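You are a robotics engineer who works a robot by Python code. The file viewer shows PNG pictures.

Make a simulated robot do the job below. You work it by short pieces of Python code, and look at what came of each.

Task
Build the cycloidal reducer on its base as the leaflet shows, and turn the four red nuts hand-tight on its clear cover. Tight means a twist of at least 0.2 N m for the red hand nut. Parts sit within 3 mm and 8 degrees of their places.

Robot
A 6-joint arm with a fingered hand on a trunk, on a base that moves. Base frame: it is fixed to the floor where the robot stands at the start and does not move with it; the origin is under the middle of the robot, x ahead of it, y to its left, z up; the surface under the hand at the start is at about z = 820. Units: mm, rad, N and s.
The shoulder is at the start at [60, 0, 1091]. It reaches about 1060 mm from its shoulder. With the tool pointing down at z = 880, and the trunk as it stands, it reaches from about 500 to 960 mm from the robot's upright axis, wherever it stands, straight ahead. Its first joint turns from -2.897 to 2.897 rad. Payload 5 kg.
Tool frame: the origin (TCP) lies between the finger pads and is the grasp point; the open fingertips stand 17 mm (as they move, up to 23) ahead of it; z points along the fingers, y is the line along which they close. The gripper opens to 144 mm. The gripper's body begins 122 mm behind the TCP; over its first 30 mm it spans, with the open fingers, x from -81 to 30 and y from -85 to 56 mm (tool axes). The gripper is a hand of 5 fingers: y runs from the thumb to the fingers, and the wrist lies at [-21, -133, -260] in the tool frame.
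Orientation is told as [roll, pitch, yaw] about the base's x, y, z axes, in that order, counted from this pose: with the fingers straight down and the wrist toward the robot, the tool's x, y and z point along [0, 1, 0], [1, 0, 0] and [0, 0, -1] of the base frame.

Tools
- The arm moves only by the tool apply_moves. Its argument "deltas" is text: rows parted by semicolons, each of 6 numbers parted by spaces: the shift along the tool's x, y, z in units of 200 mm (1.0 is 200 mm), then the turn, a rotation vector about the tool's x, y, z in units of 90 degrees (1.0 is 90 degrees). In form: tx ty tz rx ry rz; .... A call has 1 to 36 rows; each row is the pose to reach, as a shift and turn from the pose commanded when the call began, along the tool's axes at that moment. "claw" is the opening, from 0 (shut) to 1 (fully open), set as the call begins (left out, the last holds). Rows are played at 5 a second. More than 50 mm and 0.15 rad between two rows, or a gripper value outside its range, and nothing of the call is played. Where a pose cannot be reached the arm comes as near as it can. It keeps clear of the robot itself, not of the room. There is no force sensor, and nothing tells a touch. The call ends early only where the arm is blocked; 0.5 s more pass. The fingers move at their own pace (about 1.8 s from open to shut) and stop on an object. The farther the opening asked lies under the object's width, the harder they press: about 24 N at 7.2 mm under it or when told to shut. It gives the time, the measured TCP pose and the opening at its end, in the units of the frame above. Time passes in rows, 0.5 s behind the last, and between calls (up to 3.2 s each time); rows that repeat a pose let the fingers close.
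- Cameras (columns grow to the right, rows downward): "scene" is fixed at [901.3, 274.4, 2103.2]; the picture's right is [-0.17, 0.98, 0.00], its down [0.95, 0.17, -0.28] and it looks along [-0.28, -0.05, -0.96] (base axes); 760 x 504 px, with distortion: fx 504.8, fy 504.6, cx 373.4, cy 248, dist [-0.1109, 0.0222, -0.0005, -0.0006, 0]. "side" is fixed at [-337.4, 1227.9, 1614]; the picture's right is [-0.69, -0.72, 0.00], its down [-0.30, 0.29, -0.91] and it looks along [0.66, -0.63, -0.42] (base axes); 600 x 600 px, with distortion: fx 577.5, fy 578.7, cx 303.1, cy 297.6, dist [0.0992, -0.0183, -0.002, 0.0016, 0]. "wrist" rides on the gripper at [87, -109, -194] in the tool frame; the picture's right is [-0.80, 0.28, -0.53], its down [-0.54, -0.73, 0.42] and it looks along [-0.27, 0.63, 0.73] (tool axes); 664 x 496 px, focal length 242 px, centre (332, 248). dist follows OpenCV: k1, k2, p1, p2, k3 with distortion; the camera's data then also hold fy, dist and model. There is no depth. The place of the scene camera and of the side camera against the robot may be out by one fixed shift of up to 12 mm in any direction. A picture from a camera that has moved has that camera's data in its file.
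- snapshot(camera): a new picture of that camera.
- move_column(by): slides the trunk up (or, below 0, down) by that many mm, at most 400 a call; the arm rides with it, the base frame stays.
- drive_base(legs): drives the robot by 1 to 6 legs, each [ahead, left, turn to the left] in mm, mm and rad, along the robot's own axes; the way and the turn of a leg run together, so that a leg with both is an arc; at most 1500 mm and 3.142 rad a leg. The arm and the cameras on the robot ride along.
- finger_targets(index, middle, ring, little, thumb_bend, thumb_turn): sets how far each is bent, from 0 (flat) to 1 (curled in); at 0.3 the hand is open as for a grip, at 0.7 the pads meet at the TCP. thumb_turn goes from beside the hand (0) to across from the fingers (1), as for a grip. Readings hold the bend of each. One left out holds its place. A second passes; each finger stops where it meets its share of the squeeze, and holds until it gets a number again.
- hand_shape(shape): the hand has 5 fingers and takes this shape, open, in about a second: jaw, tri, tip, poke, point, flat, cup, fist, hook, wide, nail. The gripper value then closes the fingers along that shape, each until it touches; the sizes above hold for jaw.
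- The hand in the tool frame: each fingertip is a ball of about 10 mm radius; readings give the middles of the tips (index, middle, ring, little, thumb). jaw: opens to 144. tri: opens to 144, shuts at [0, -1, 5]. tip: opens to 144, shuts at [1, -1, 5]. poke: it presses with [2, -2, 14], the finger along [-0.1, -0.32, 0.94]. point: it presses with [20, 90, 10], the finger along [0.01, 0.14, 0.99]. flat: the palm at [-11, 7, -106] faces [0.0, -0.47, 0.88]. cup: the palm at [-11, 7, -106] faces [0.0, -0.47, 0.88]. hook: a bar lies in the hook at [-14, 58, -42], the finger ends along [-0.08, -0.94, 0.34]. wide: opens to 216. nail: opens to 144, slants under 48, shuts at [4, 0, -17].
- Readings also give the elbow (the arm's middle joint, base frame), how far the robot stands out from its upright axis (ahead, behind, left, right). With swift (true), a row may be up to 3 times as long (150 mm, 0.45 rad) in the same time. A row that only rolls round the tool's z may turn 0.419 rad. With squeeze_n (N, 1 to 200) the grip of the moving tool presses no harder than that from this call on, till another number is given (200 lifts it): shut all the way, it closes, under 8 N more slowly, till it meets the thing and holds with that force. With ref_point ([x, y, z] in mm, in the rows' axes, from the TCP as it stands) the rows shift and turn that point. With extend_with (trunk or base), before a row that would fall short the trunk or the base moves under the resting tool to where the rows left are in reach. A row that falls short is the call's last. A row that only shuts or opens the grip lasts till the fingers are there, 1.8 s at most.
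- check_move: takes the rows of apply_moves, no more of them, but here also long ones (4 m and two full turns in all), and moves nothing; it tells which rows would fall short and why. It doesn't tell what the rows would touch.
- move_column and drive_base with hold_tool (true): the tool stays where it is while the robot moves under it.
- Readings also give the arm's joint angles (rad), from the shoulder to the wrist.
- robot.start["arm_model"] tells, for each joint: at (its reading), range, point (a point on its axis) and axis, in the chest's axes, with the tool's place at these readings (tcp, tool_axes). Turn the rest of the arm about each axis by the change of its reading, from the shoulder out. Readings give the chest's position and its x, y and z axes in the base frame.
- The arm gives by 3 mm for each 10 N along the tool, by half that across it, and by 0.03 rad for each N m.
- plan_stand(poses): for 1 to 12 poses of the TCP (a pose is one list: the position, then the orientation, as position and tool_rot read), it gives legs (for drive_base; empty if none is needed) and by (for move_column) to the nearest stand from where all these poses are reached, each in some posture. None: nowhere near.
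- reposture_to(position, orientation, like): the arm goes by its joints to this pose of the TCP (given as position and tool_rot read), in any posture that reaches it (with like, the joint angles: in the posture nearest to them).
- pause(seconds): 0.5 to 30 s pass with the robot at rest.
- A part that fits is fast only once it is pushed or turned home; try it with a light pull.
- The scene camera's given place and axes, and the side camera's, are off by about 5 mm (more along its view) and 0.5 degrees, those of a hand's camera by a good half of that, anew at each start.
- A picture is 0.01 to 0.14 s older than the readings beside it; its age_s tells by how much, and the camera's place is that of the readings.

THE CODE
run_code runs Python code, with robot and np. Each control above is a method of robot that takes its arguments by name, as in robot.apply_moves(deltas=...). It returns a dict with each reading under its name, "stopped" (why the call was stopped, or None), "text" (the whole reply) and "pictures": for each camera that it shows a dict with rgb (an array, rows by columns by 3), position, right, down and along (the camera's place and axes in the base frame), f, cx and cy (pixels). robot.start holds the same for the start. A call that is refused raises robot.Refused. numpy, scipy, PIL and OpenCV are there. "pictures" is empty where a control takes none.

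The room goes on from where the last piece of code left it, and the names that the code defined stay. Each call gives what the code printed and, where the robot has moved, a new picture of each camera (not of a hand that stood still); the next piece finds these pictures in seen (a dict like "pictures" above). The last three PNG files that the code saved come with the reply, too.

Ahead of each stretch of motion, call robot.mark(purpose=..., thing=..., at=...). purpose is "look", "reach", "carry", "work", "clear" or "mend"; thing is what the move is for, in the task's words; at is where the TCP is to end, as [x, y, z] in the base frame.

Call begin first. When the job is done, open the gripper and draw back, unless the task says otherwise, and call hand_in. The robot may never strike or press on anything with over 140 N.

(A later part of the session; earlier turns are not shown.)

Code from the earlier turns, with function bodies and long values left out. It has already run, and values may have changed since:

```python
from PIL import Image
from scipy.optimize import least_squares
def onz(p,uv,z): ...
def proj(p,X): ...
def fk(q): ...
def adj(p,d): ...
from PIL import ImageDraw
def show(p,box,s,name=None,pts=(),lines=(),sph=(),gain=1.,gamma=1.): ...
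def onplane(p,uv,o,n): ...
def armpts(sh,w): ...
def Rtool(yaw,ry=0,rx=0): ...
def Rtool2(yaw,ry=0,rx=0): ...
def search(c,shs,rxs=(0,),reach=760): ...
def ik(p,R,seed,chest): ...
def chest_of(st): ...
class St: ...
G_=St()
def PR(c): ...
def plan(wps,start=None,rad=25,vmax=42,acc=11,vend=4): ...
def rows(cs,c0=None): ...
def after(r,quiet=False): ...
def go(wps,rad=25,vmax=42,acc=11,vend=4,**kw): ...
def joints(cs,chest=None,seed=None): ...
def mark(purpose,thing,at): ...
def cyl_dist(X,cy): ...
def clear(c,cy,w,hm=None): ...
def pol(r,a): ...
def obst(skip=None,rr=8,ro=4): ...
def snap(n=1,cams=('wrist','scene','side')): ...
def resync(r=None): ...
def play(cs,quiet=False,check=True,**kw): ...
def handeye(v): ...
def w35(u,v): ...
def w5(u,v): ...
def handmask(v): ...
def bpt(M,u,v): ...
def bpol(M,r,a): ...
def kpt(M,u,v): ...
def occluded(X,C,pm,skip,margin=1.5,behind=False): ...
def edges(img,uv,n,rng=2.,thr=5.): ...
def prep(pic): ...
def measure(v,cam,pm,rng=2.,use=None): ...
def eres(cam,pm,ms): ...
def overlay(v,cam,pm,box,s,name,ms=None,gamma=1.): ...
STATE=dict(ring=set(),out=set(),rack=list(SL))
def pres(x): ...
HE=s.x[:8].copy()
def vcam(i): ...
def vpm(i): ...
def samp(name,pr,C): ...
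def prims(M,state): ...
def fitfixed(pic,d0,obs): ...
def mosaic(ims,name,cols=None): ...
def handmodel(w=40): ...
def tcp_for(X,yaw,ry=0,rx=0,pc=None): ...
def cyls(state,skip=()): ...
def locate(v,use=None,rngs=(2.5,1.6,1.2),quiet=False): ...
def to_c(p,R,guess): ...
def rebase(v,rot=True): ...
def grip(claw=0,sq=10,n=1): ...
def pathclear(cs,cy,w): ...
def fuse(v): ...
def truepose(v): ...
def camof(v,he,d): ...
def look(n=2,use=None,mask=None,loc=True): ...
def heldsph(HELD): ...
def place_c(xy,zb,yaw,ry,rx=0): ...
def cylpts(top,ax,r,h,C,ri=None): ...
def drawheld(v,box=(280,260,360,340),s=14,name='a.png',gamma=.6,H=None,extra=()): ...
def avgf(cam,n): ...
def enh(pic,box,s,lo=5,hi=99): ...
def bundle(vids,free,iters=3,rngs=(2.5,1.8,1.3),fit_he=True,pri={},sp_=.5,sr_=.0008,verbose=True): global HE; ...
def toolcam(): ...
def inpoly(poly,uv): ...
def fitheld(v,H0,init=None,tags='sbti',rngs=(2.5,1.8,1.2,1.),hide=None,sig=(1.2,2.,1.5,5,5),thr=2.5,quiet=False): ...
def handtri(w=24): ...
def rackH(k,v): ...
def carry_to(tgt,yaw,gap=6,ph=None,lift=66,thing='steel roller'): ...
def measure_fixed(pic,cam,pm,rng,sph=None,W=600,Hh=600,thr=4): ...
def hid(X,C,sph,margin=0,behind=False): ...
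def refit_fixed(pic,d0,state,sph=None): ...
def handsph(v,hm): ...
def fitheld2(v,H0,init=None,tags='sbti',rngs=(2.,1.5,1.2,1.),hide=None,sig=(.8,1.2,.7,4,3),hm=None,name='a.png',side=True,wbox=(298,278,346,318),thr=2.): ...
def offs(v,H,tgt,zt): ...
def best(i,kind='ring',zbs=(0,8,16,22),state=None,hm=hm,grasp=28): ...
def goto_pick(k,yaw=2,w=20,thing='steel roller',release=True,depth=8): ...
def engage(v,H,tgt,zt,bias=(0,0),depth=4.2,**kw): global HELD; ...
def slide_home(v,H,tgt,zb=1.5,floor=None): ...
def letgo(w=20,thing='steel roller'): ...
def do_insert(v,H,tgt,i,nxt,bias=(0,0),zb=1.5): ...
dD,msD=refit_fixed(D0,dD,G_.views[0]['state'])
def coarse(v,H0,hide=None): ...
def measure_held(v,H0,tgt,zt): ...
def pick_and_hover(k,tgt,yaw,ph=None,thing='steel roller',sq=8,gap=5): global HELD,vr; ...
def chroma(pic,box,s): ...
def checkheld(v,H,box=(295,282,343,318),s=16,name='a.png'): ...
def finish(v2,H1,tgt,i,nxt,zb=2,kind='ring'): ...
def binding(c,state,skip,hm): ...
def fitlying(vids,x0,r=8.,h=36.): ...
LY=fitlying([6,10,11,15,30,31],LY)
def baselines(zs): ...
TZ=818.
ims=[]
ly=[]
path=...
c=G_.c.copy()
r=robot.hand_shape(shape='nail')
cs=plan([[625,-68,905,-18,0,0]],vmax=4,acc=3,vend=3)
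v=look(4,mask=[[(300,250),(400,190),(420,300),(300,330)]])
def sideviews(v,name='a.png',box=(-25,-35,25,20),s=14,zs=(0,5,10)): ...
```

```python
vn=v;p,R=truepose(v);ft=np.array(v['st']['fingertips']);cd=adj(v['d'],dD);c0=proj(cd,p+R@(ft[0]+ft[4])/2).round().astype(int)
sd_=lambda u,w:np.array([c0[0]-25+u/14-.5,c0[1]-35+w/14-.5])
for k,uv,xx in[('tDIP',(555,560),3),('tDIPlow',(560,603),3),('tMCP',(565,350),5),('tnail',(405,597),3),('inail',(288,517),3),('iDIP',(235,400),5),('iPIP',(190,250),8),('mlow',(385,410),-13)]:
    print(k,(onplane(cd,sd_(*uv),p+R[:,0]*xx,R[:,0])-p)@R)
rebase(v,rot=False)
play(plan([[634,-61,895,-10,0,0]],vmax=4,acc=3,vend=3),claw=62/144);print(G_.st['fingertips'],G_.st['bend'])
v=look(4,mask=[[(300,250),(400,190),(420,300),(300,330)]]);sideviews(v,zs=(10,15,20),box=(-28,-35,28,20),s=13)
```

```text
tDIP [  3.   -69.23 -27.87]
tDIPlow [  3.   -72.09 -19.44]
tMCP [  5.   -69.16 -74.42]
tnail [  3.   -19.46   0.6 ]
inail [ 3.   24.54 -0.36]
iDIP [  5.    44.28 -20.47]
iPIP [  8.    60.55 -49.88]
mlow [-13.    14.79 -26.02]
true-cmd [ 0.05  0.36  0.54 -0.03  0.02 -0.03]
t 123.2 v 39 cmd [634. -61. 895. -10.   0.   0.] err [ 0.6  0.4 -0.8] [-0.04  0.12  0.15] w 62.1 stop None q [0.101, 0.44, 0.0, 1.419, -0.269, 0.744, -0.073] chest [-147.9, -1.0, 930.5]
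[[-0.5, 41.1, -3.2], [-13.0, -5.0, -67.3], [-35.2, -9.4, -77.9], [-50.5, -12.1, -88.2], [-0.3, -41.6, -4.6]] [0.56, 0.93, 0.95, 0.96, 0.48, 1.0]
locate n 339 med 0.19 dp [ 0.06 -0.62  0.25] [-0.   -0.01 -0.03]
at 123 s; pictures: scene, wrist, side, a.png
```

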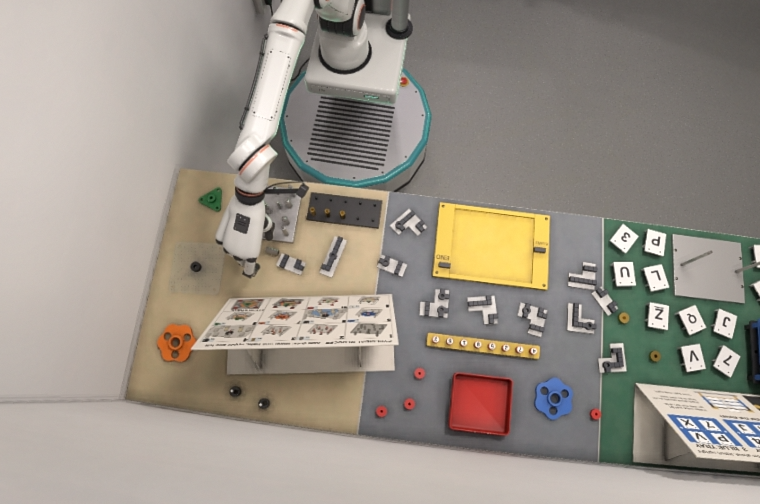

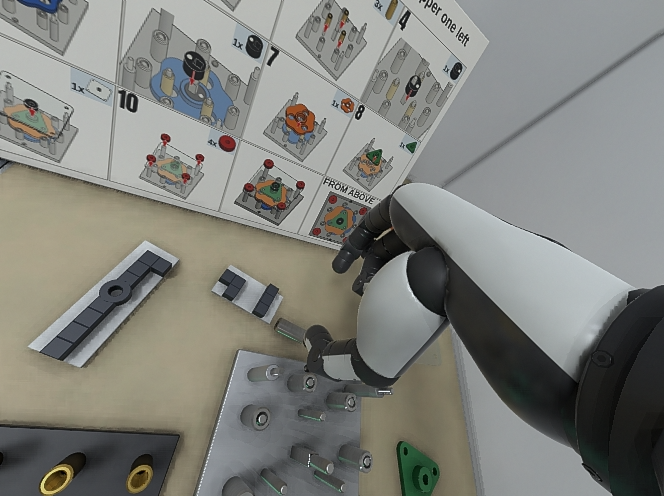

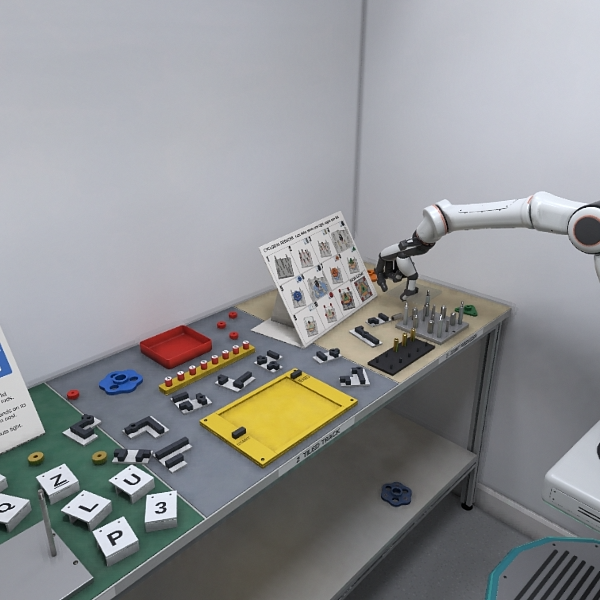

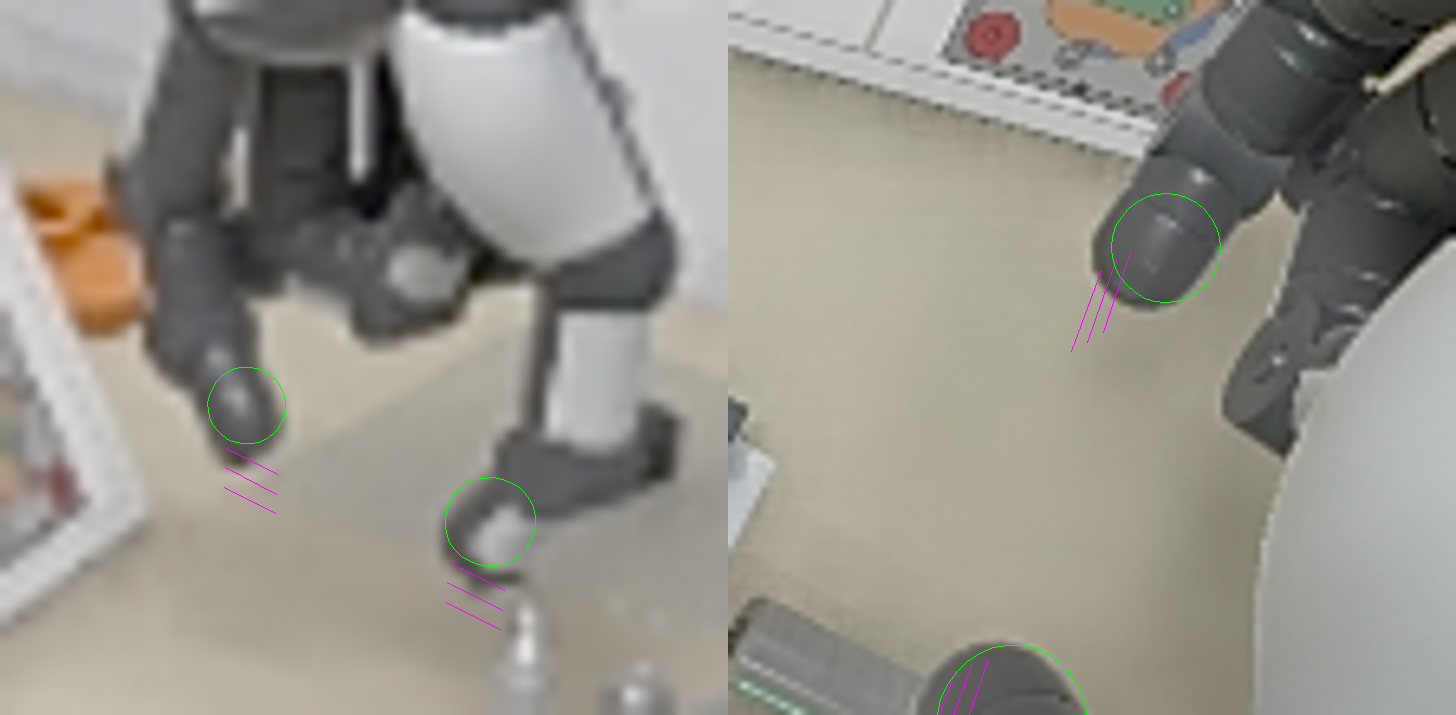

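```python
c=vcam(-1);print([onz(c,u,TZ+1) for u in[(330,247.5),(200,214),(60,178)]],onz(vcam(vn['i']),(345,243),TZ+1),onz(c,(290,329),826))
rebase(v,rot=False)
g=np.array([656.6,-63.9,839,-10,0,0]);d=np.array([.985,-.174,0,0,0,0])
cs=plan([g+[0,0,45,0,0,0],g],rad=12,vmax=12,acc=5,vend=3)
play(cs,claw=100/144);print(G_.st['fingertips'])
v=look(2,mask=[[(300,250),(400,190),(420,300),(300,330)]]);sideviews(v,zs=(10,15,20),box=(-32,-35,32,20),s=12);print(truepose(v)[0]-g[:3])
```

```text
[array([747.35, -89.55, 819.  ]), array([708.51,  84.12, 819.  ]), array([682.92, 198.13, 819.  ])] [ 758.94 -146.88  819.  ] [612.87 -54.55 826.  ]
true-cmd [ 0.51 -0.32 -0.09  0.05 -0.09  0.1 ]
t 125.5 v 40 cmd [656.6 -63.9 839.  -10.    0.    0. ] err [-1.7  0.   0.1] [-0.04  0.12  0.03] w 98.5 stop None q [0.101, 0.543, 0.0, 1.401, -0.251, 0.644, -0.033] chest [-147.9, -1.0, 930.5]
[[0.2, 59.8, 6.0], [-13.0, -5.0, -67.3], [-35.2, -9.4, -77.9], [-50.5, -12.1, -88.2], [0.1, -60.1, 4.5]]
locate n 169 med 0.13 dp [ 0.29  0.08 -0.54] [0.01 0.01 0.01]
[-0.31 -0.05 -0.35]
at 125 s; pictures: scene, wrist, side, a.png
```

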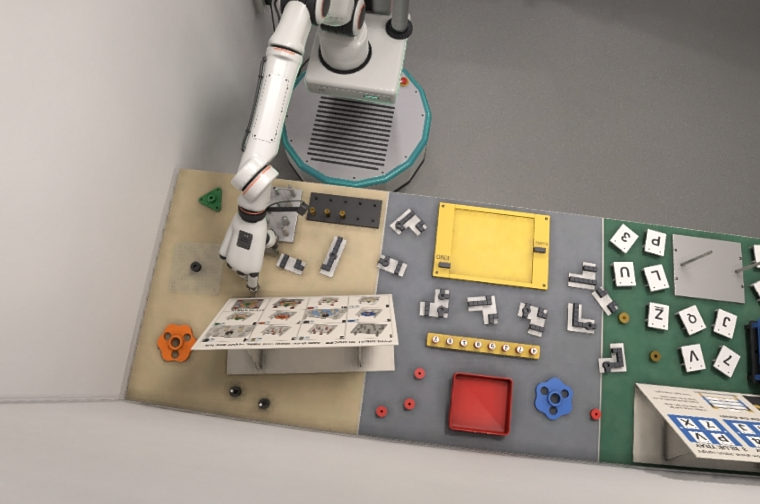

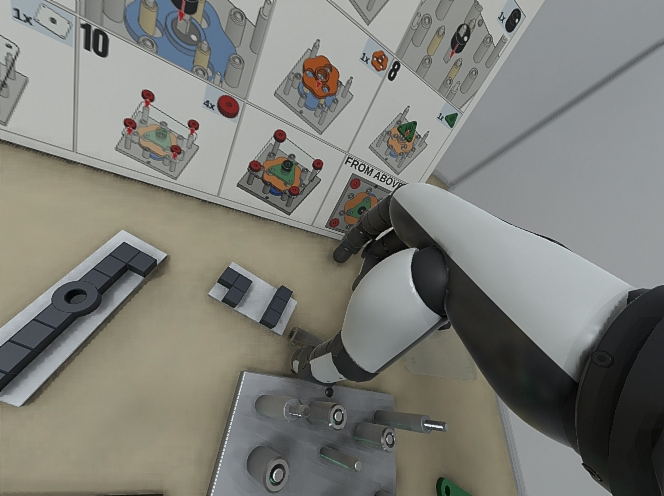

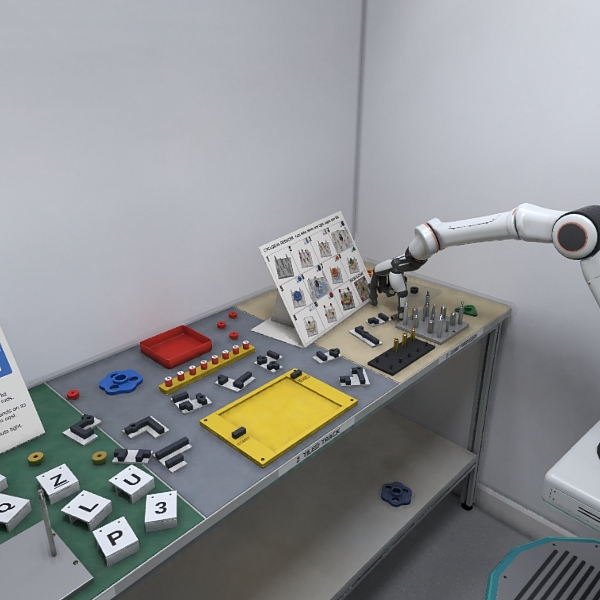

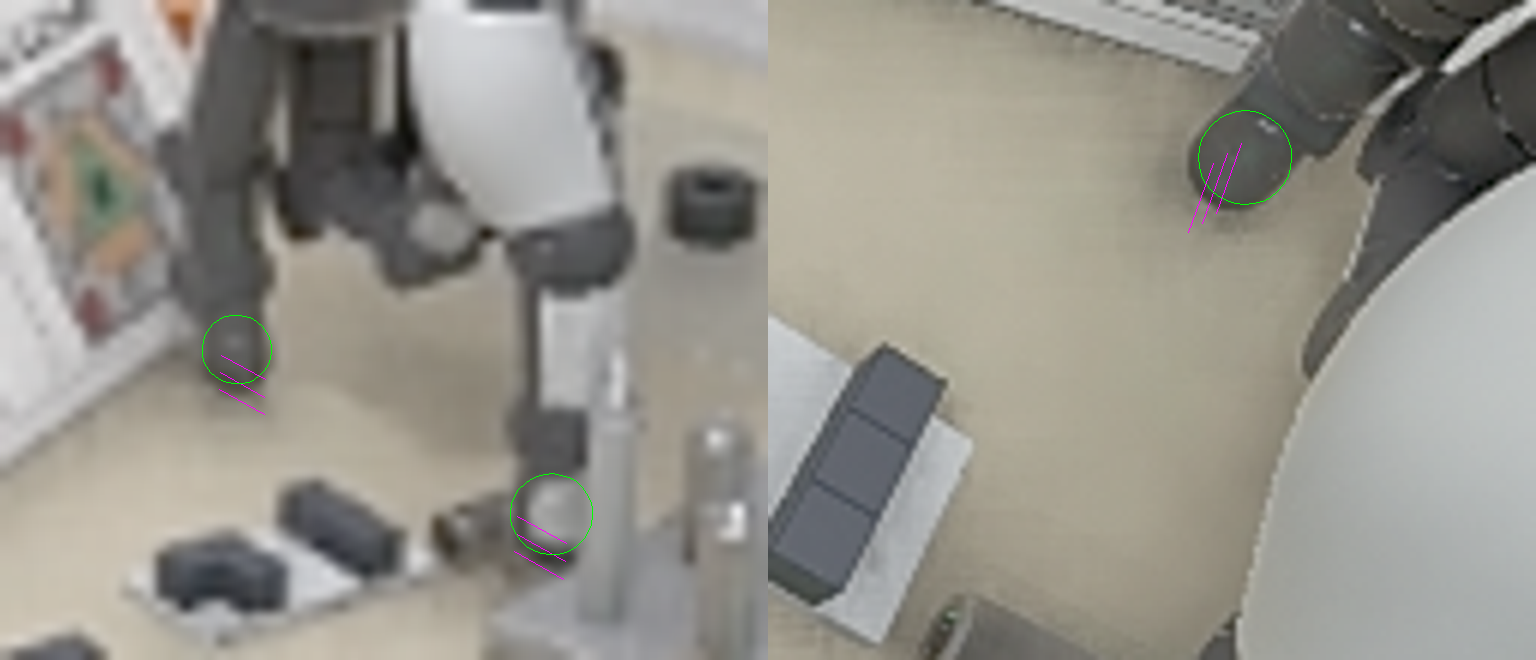

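```python
import inspect, time
names=[n for n,v in globals().items() if callable(v) and not n.startswith('_') and getattr(v,'__module__',None) in ('__main__',None,'builtins') ]
v=look(2,loc=False)
print(G_.c, G_.st['fingertips'], G_.st['width'])
Image.fromarray(v['w']['rgb']).resize((1328,992),Image.BICUBIC).save('a.png')
Image.fromarray(v['s']['rgb']).resize((1520,1008),Image.BICUBIC).save('b.png')
Image.fromarray(v['d']['rgb']).resize((1200,1200),Image.BICUBIC).save('c.png')
print(LY)
```

```text
[656.6 -63.9 839.  -10.    0.    0. ] [[0.2, 59.8, 6.0], [-13.0, -5.0, -67.3], [-35.2, -9.4, -77.9], [-50.5, -12.1, -88.2], [0.1, -60.1, 4.5]] 98.5
[611.71 -55.51 826.    81.83]
at 125 s; pictures: a.png, b.png, c.png
```

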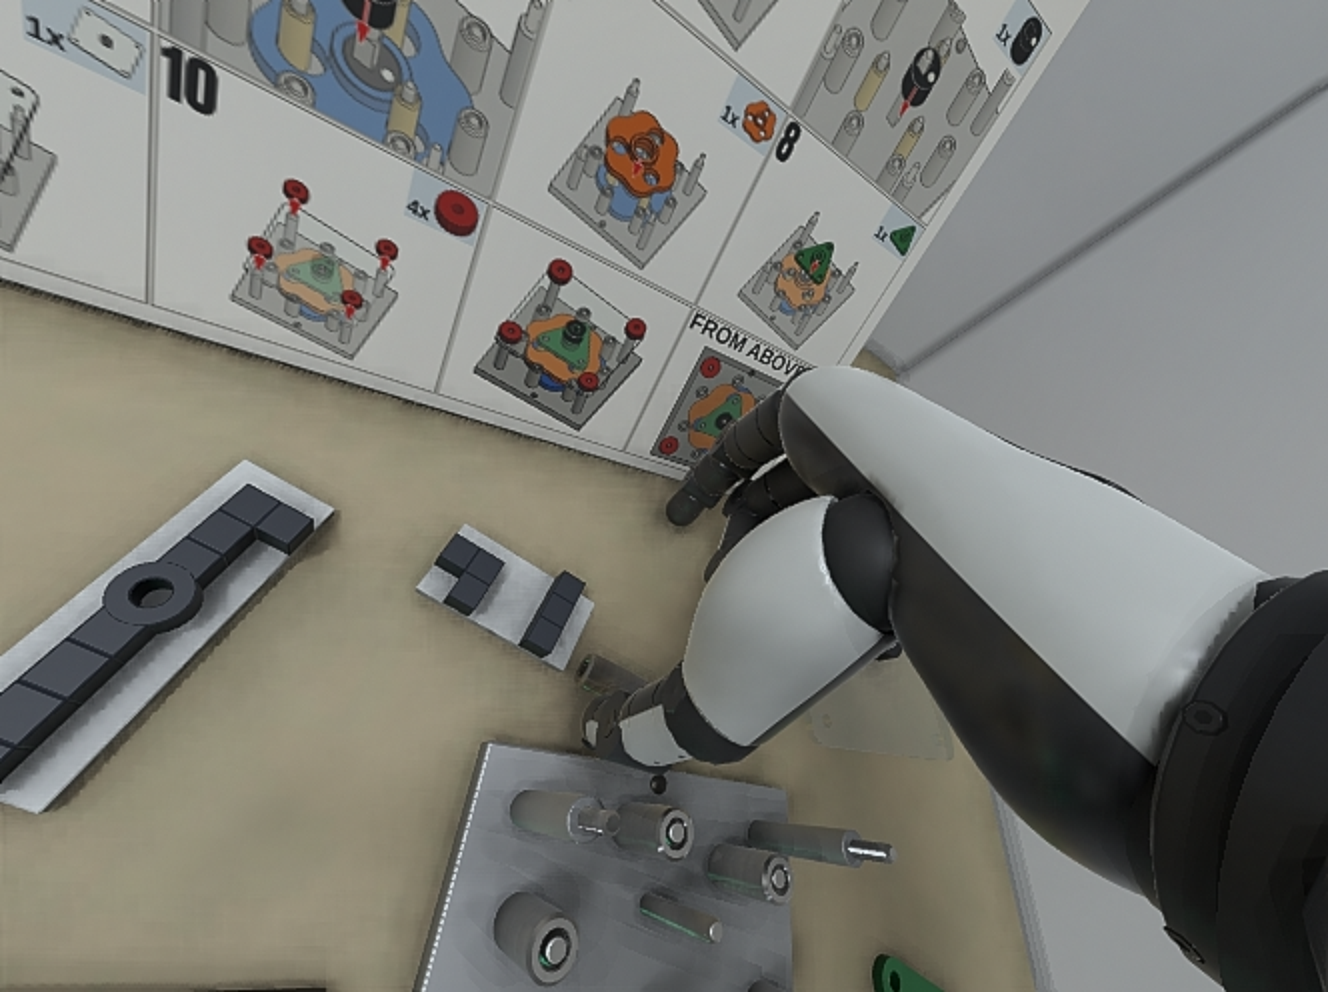

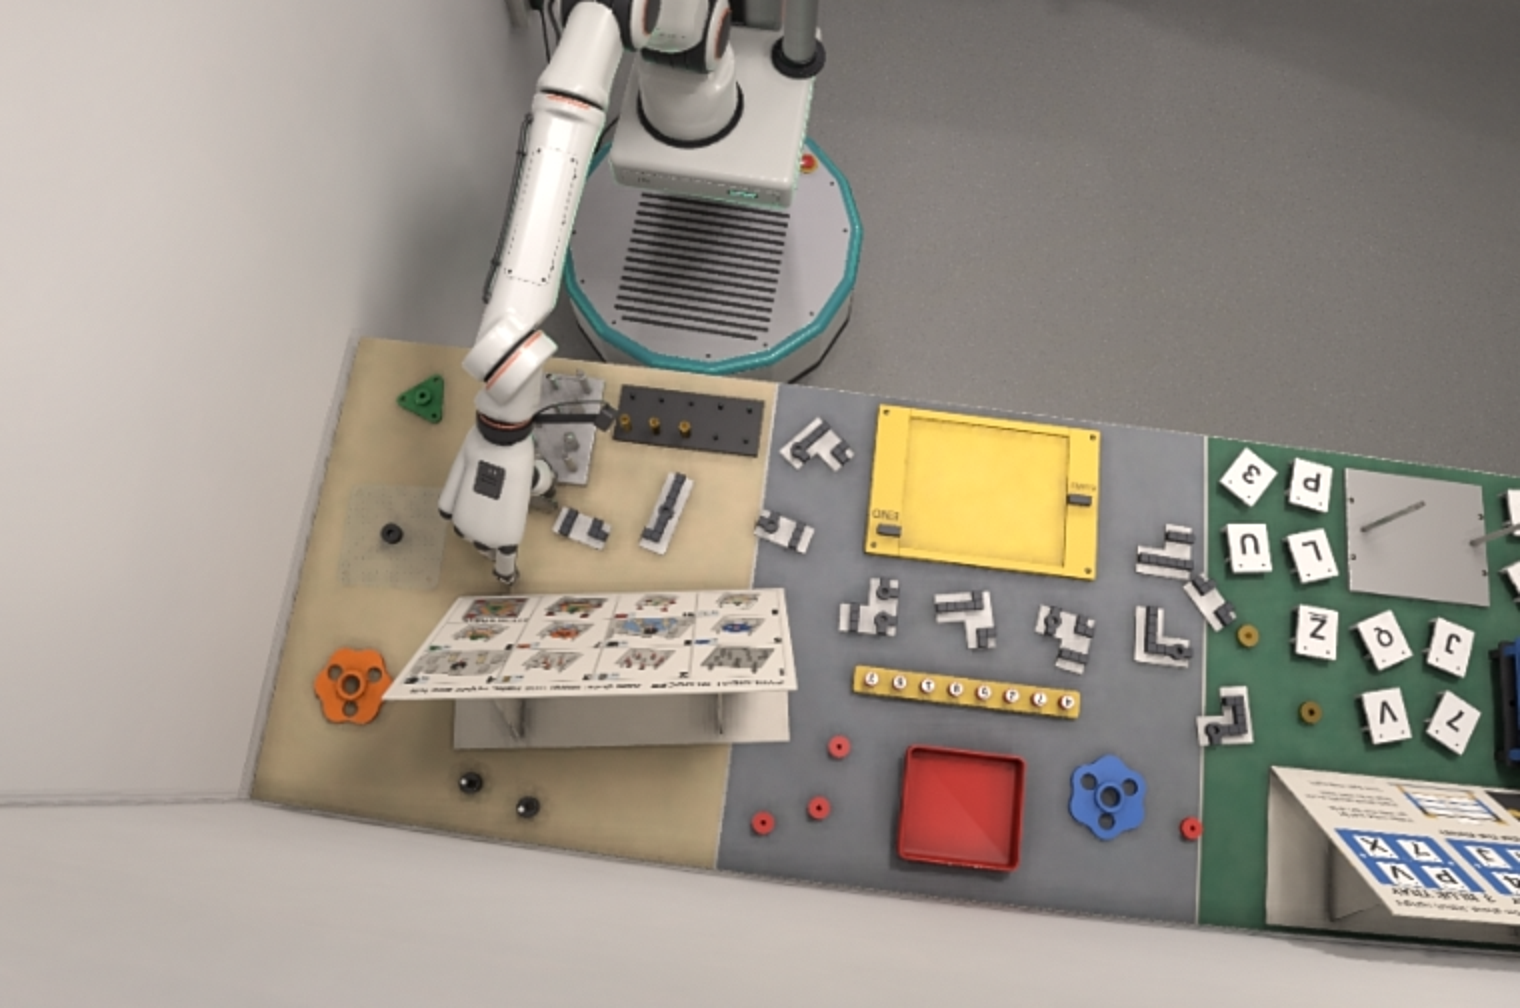

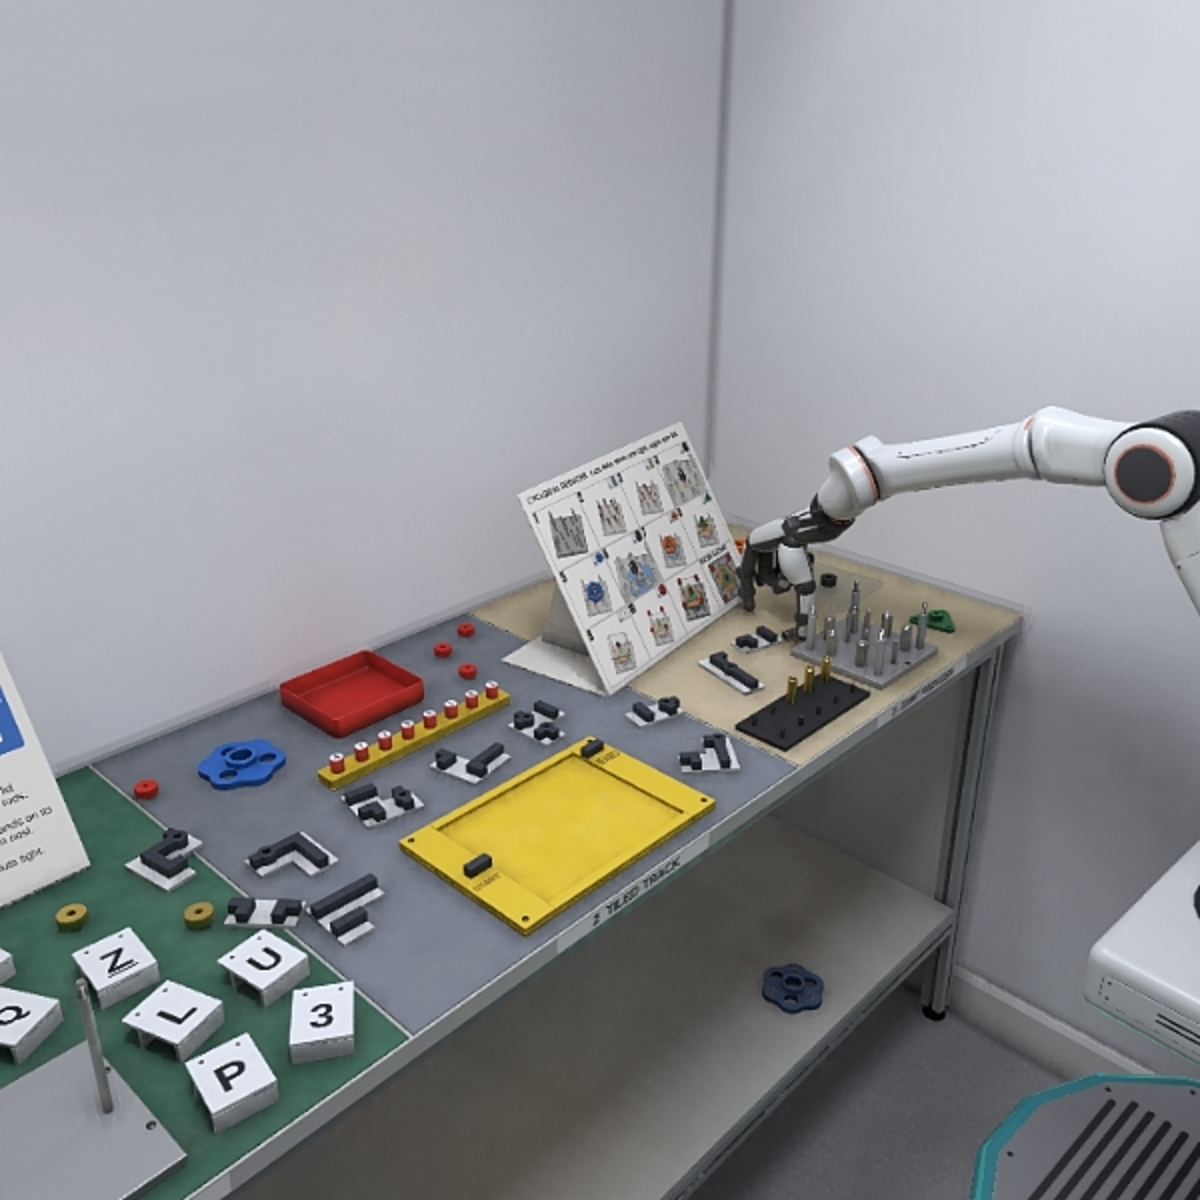

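```python
d=np.array([.985,-.174,0,0,0,0])
c=G_.c.copy()
mark('mend','steel roller',c+24*d)
play([c+d*s for s in (0,1,3,6,9,12,15,18,21,23,24)],claw=76/144,squeeze_n=4)
print(G_.st['fingertips'])
v=look(3,loc=True);print(truepose(v)[0]-G_.c[:3])
show(v['w'],(240,230,400,390),6,'a.png',gamma=.7)
enh(v['d'],(360,280,420,335),14).save('b.png')
```

```text
t 128.9 v 42 cmd [680.24 -68.08 839.   -10.     0.     0.  ] err [-0.24  0.68 -0.8 ] [-0.04  0.12  0.03] w 75.7 stop None q [0.105, 0.614, 0.0, 1.292, -0.257, 0.688, -0.054] chest [-147.8, -1.0, 930.5]
[[0.5, 47.8, 6.5], [-13.0, -5.0, -67.3], [-35.3, -9.7, -78.6], [-50.5, -12.1, -88.2], [-0.1, -50.4, 4.3]]
locate n 131 med 0.18 dp [-0.33  0.25 -0.46] [0.01 0.04 0.  ]
[-0.68  0.16 -1.33]
at 129 s; pictures: scene, wrist, side, a.png, b.png
```

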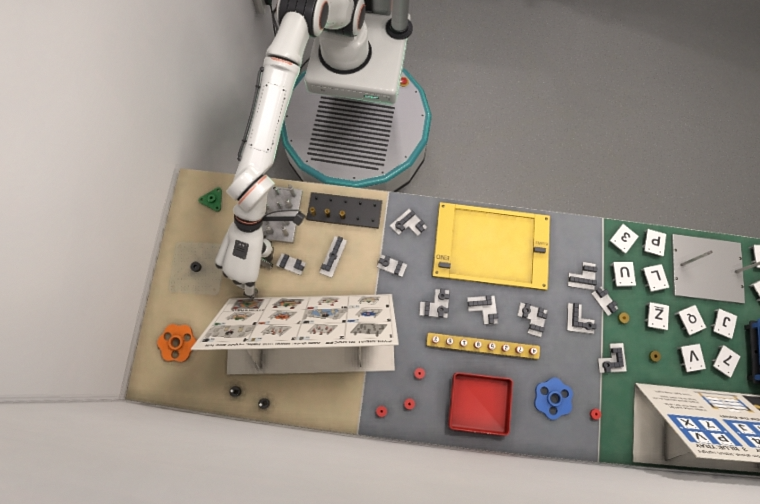

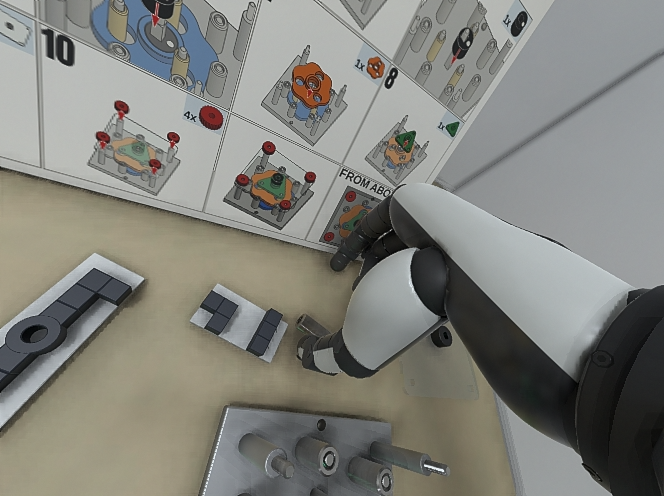

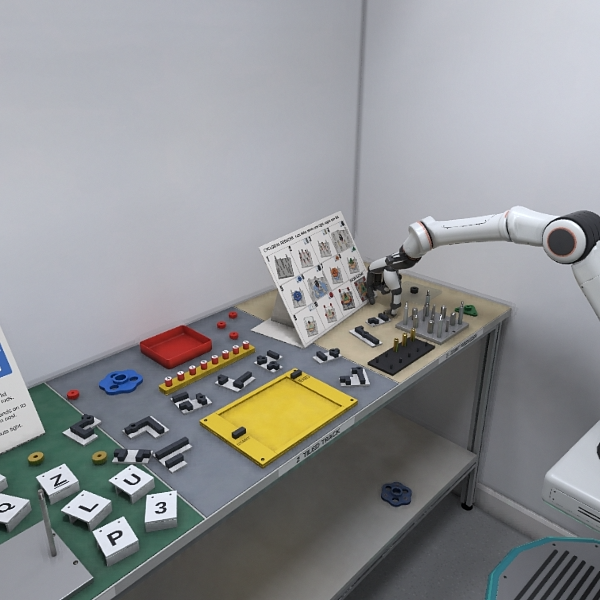

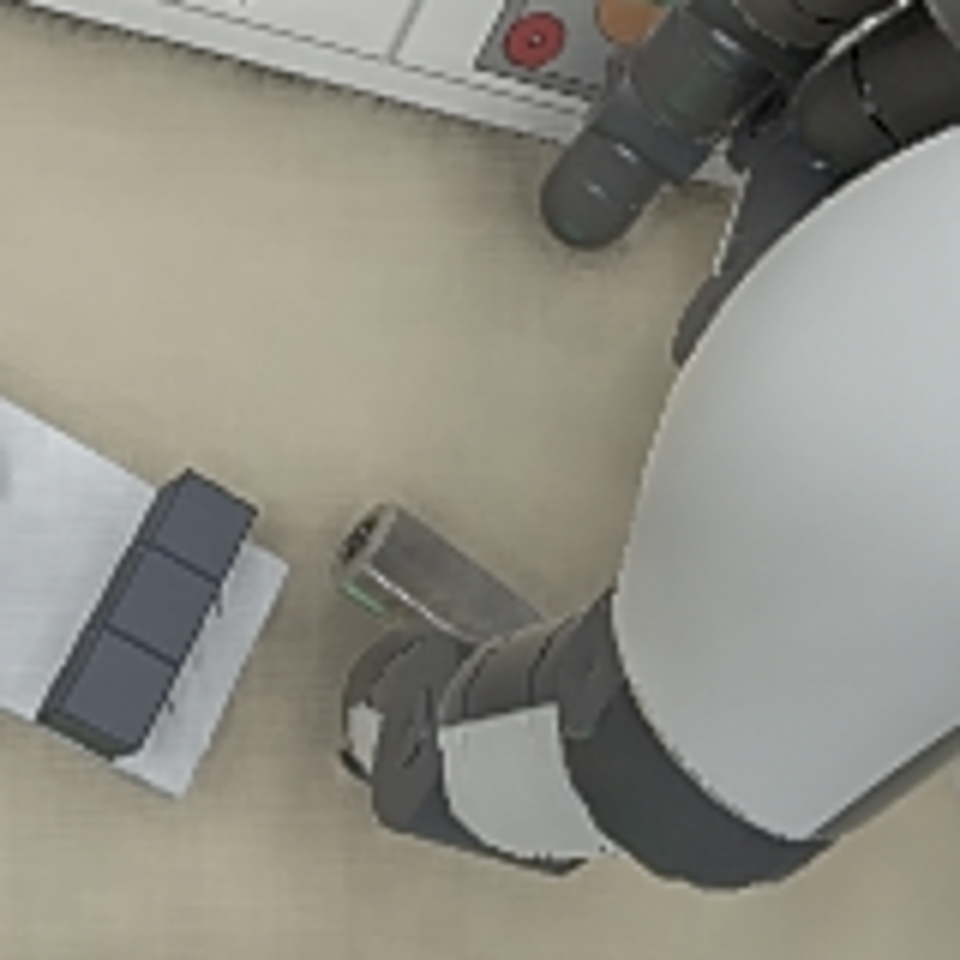

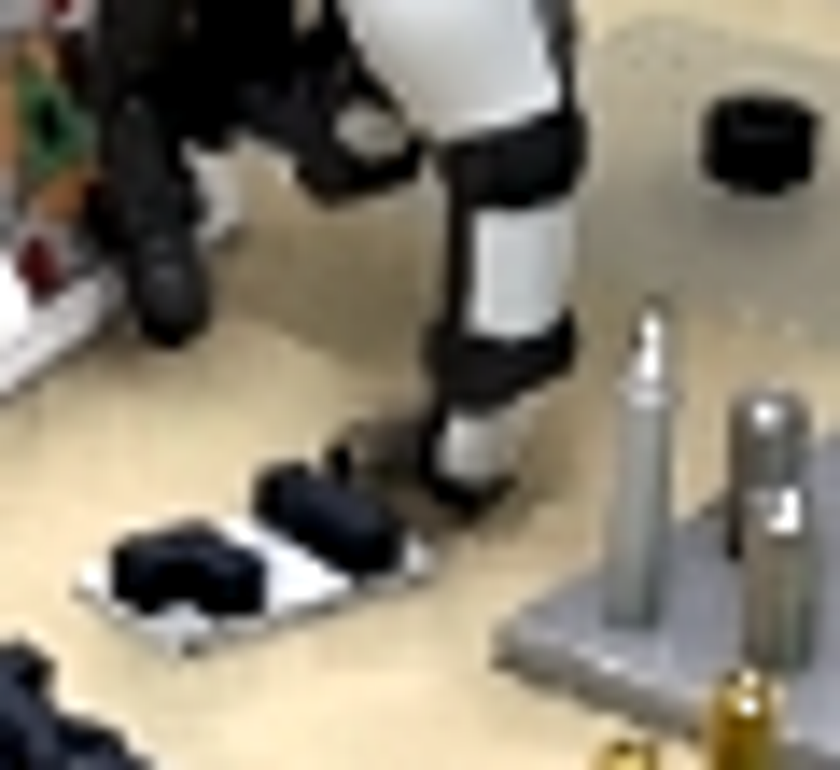

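```python
LY=fitlying([v['i']],[648,-63,826,75]);
print(v['i'])
```

```text
[652.73 -70.02 810.22  71.86] 0.17316029629687388
43
at 129 s; pictures: b.png
```

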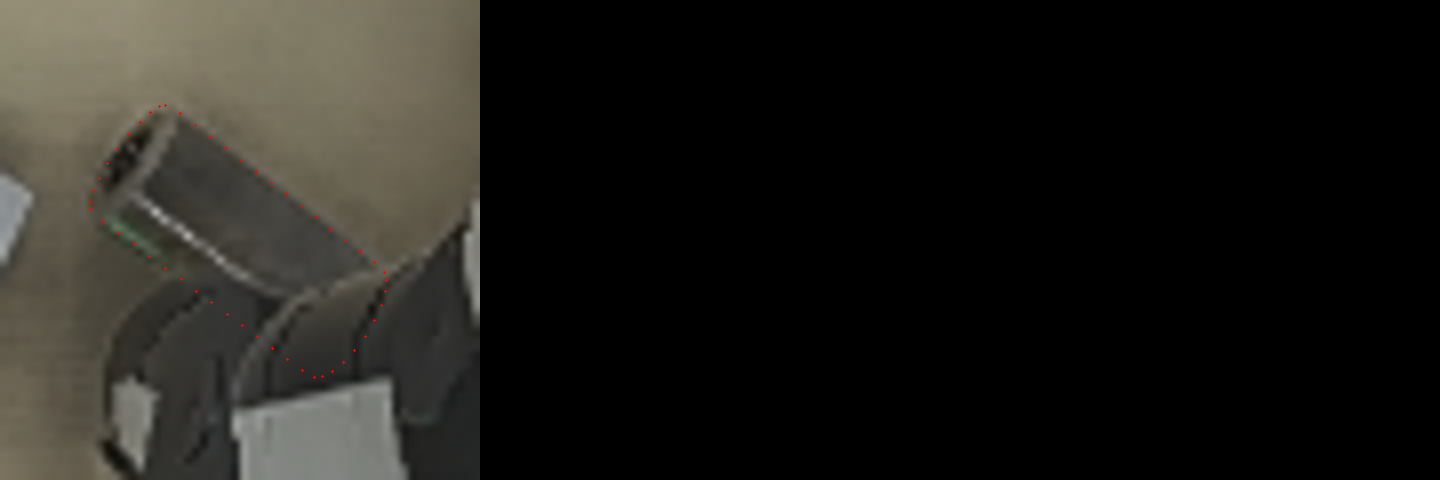

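```python
def fitlying(vids,x0,r=8.,h=36.,mask=None):
    x=np.array([x0[0],x0[1],x0[3]],float);z=x0[2]
    def P_(x,cam):
        ax=np.array([np.cos(np.radians(x[2])),np.sin(np.radians(x[2])),0]);c=np.r_[x[:2],z];s=1 if (cam['position']-c)@ax<0 else -1
        return cylpts(c-s*ax*h/2,s*ax,r-.15,h,cam['position'],None)
    for rng in(3,2,1.4,1.):
        O=[]
        for i in vids:
            cam=vcam(i);X,T,tag=P_(x,cam);uv=proj(cam,X);t=proj(cam,X+.2*T)-uv;t/=np.linalg.norm(t,axis=1,keepdims=True);n=np.c_[-t[:,1],t[:,0]]
            e,g,good=edges(prep(G_.views[i]['w']),uv,n,rng,4)
            if mask is not None: good&=~inpoly(mask,uv)
            O.append((cam,good,e[good],n[good]))
        s=least_squares(lambda x:np.concatenate([((proj(c,P_(x,c)[0][ok])-e)*n).sum(1)/.3 for c,ok,e,n in O]),x,loss='cauchy');x=s.x
    print(x,np.median(np.abs(s.fun))*.3)
    ims=[]
    for i in vids:
        cam=vcam(i);uv=proj(cam,P_(x,cam)[0]);c0=uv.mean(0).round().astype(int);box=(c0[0]-40,c0[1]-40,c0[0]+40,c0[1]+40);im=show(cam,box,10,gamma=.7);d=ImageDraw.Draw(im)
        for u in (uv+.5-box[:2])*10: d.ellipse([u[0]-1.5,u[1]-1.5,u[0]+1.5,u[1]+1.5],fill=(255,0,0))
        ims.append(im)
    mosaic(ims,'b.png');return np.array([x[0],x[1],z,x[2]])
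LY=fitlying([43],[649,-63,826,72])
d=np.array([.966,-.259,.1,0,0,0]);c=G_.c.copy()
mark('mend','steel roller',c+10*d)
play([c+d*s for s in (3,6,8.5,10,10,10)],claw=28/144,squeeze_n=4)
print(G_.st['fingertips'])
v=look(3,loc=True);print(truepose(v)[0]-G_.c[:3])
show(v['w'],(240,230,400,390),6,'a.png',gamma=.7)
enh(v['d'],(360,280,420,335),14).save('c.png')
```

```text
[646.96 -63.63  72.19] 0.1316347939776547
t 130.5 v 43 cmd [689.9  -70.67 840.   -10.     0.     0.  ] err [-1.6   0.57 -0.5 ] [-0.04  0.12  0.03] w 29.3 stop None q [0.106, 0.644, 0.0, 1.241, -0.258, 0.712, -0.068] chest [-147.7, -1.0, 930.5]
[[3.1, 23.8, -15.4], [-11.2, -6.1, -66.5], [-35.3, -9.7, -78.6], [-51.4, -12.4, -88.1], [3.6, -26.2, -17.8]]
locate n 114 med 0.17 dp [ 0.29 -0.04 -0.28] [-0.    0.01  0.01]
[-0.66  0.35 -0.92]
at 130 s; pictures: scene, wrist, side, b.png, a.png, c.png
```

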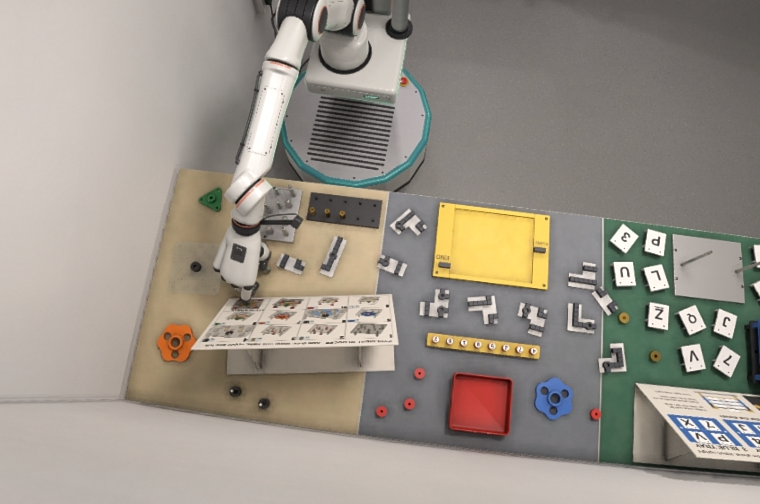

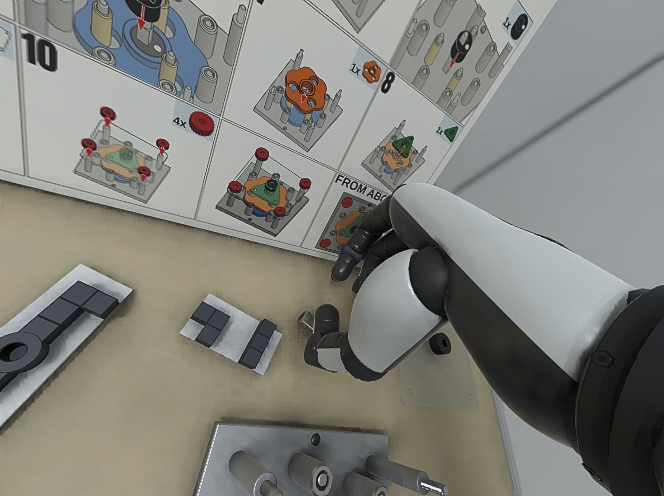

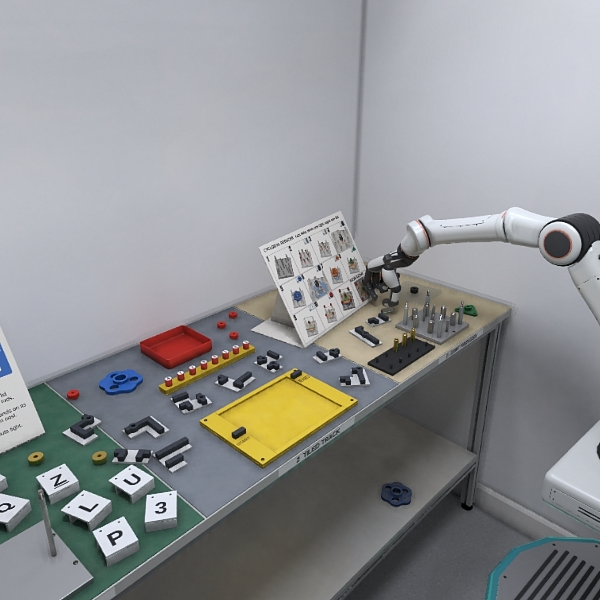

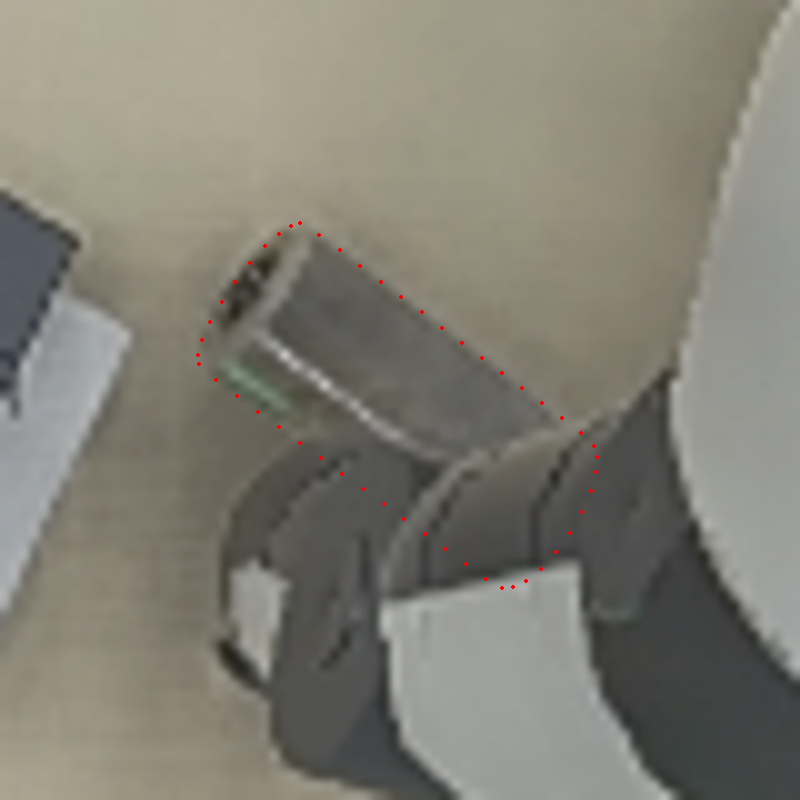

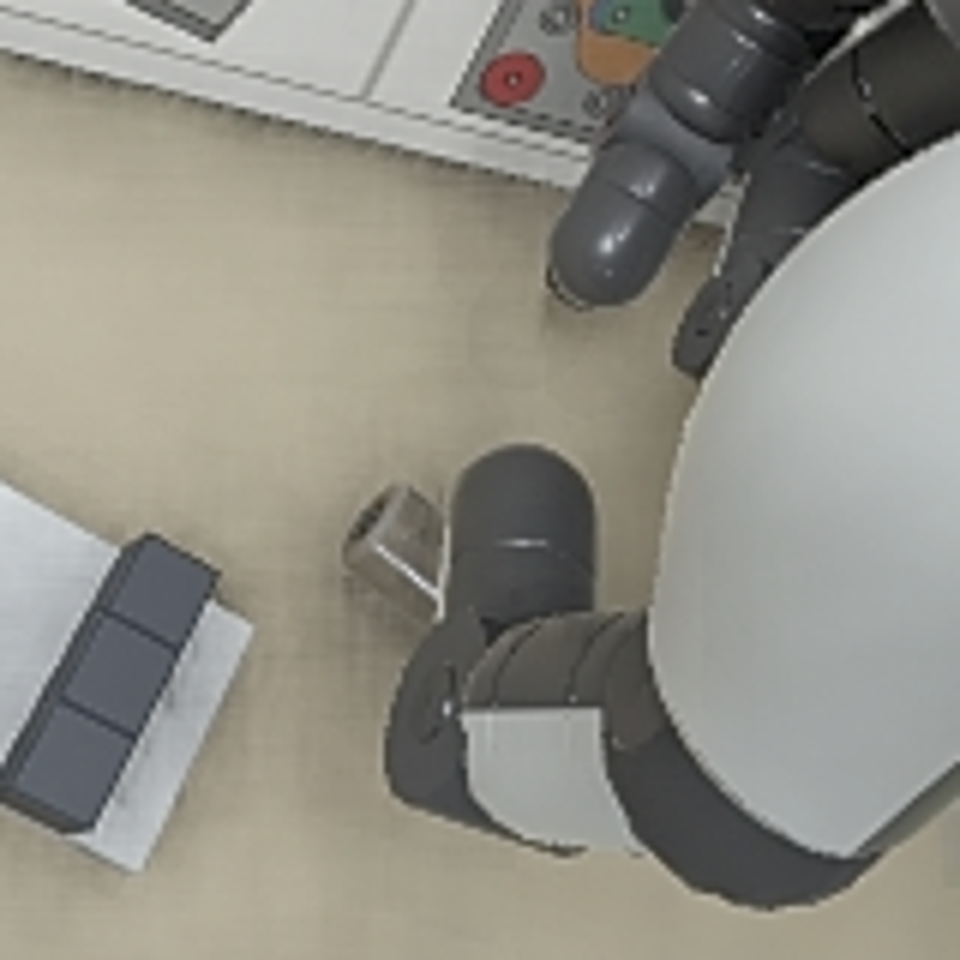

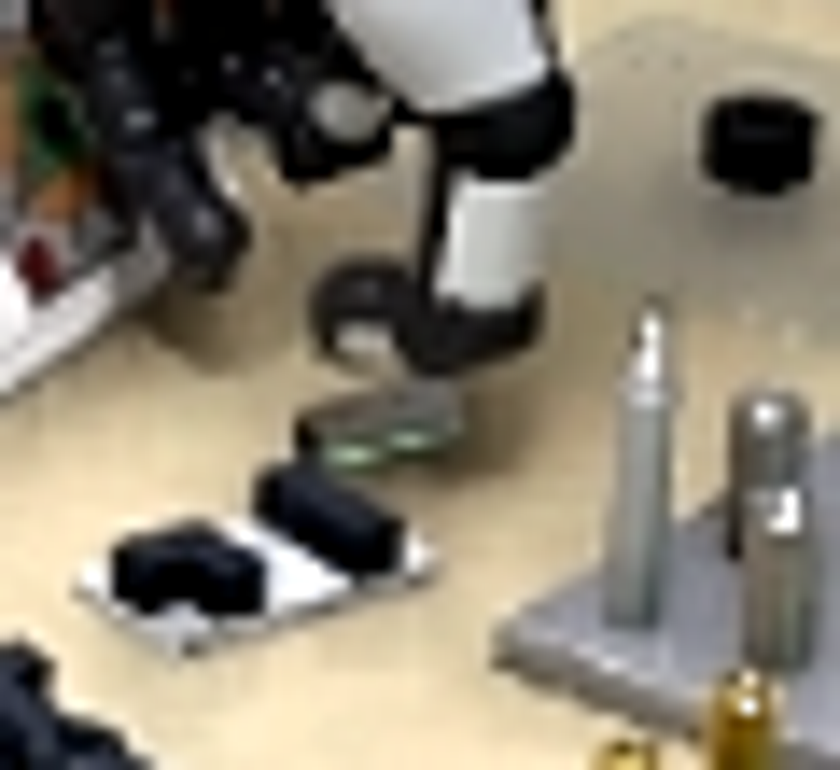

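```python
v=look(10,loc=True)
TH=np.array([(313,300),(345,300),(345,380),(300,380),(303,340),(312.5,333)])
for az in (50,60):
    LY=fitlying([v['i']],[657,-69,826,az],mask=TH)
cam=adj(v['d'],dD)
ax=np.array([np.cos(np.radians(LY[3])),np.sin(np.radians(LY[3])),0])
s=1 if (cam['position']-LY[:3])@ax<0 else -1
X,T,tag=cylpts(LY[:3]-s*ax*18,s*ax,8,36,cam['position'])
box=(372,295,402,320);im=enh(v['d'],box,30);dd=ImageDraw.Draw(im)
for u in (proj(cam,X)+.5-box[:2])*30: dd.ellipse([u[0]-2,u[1]-2,u[0]+2,u[1]+2],fill=(255,0,0))
im.save('a.png')
```

```text
locate n 115 med 0.17 dp [ 0.3  -0.04 -0.27] [-0.    0.01  0.01]
[657.75 -68.71  62.95] 0.2011103471530346
[656.33 -66.82  55.28] 0.33145376864947124
at 130 s; pictures: b.png, a.png
```

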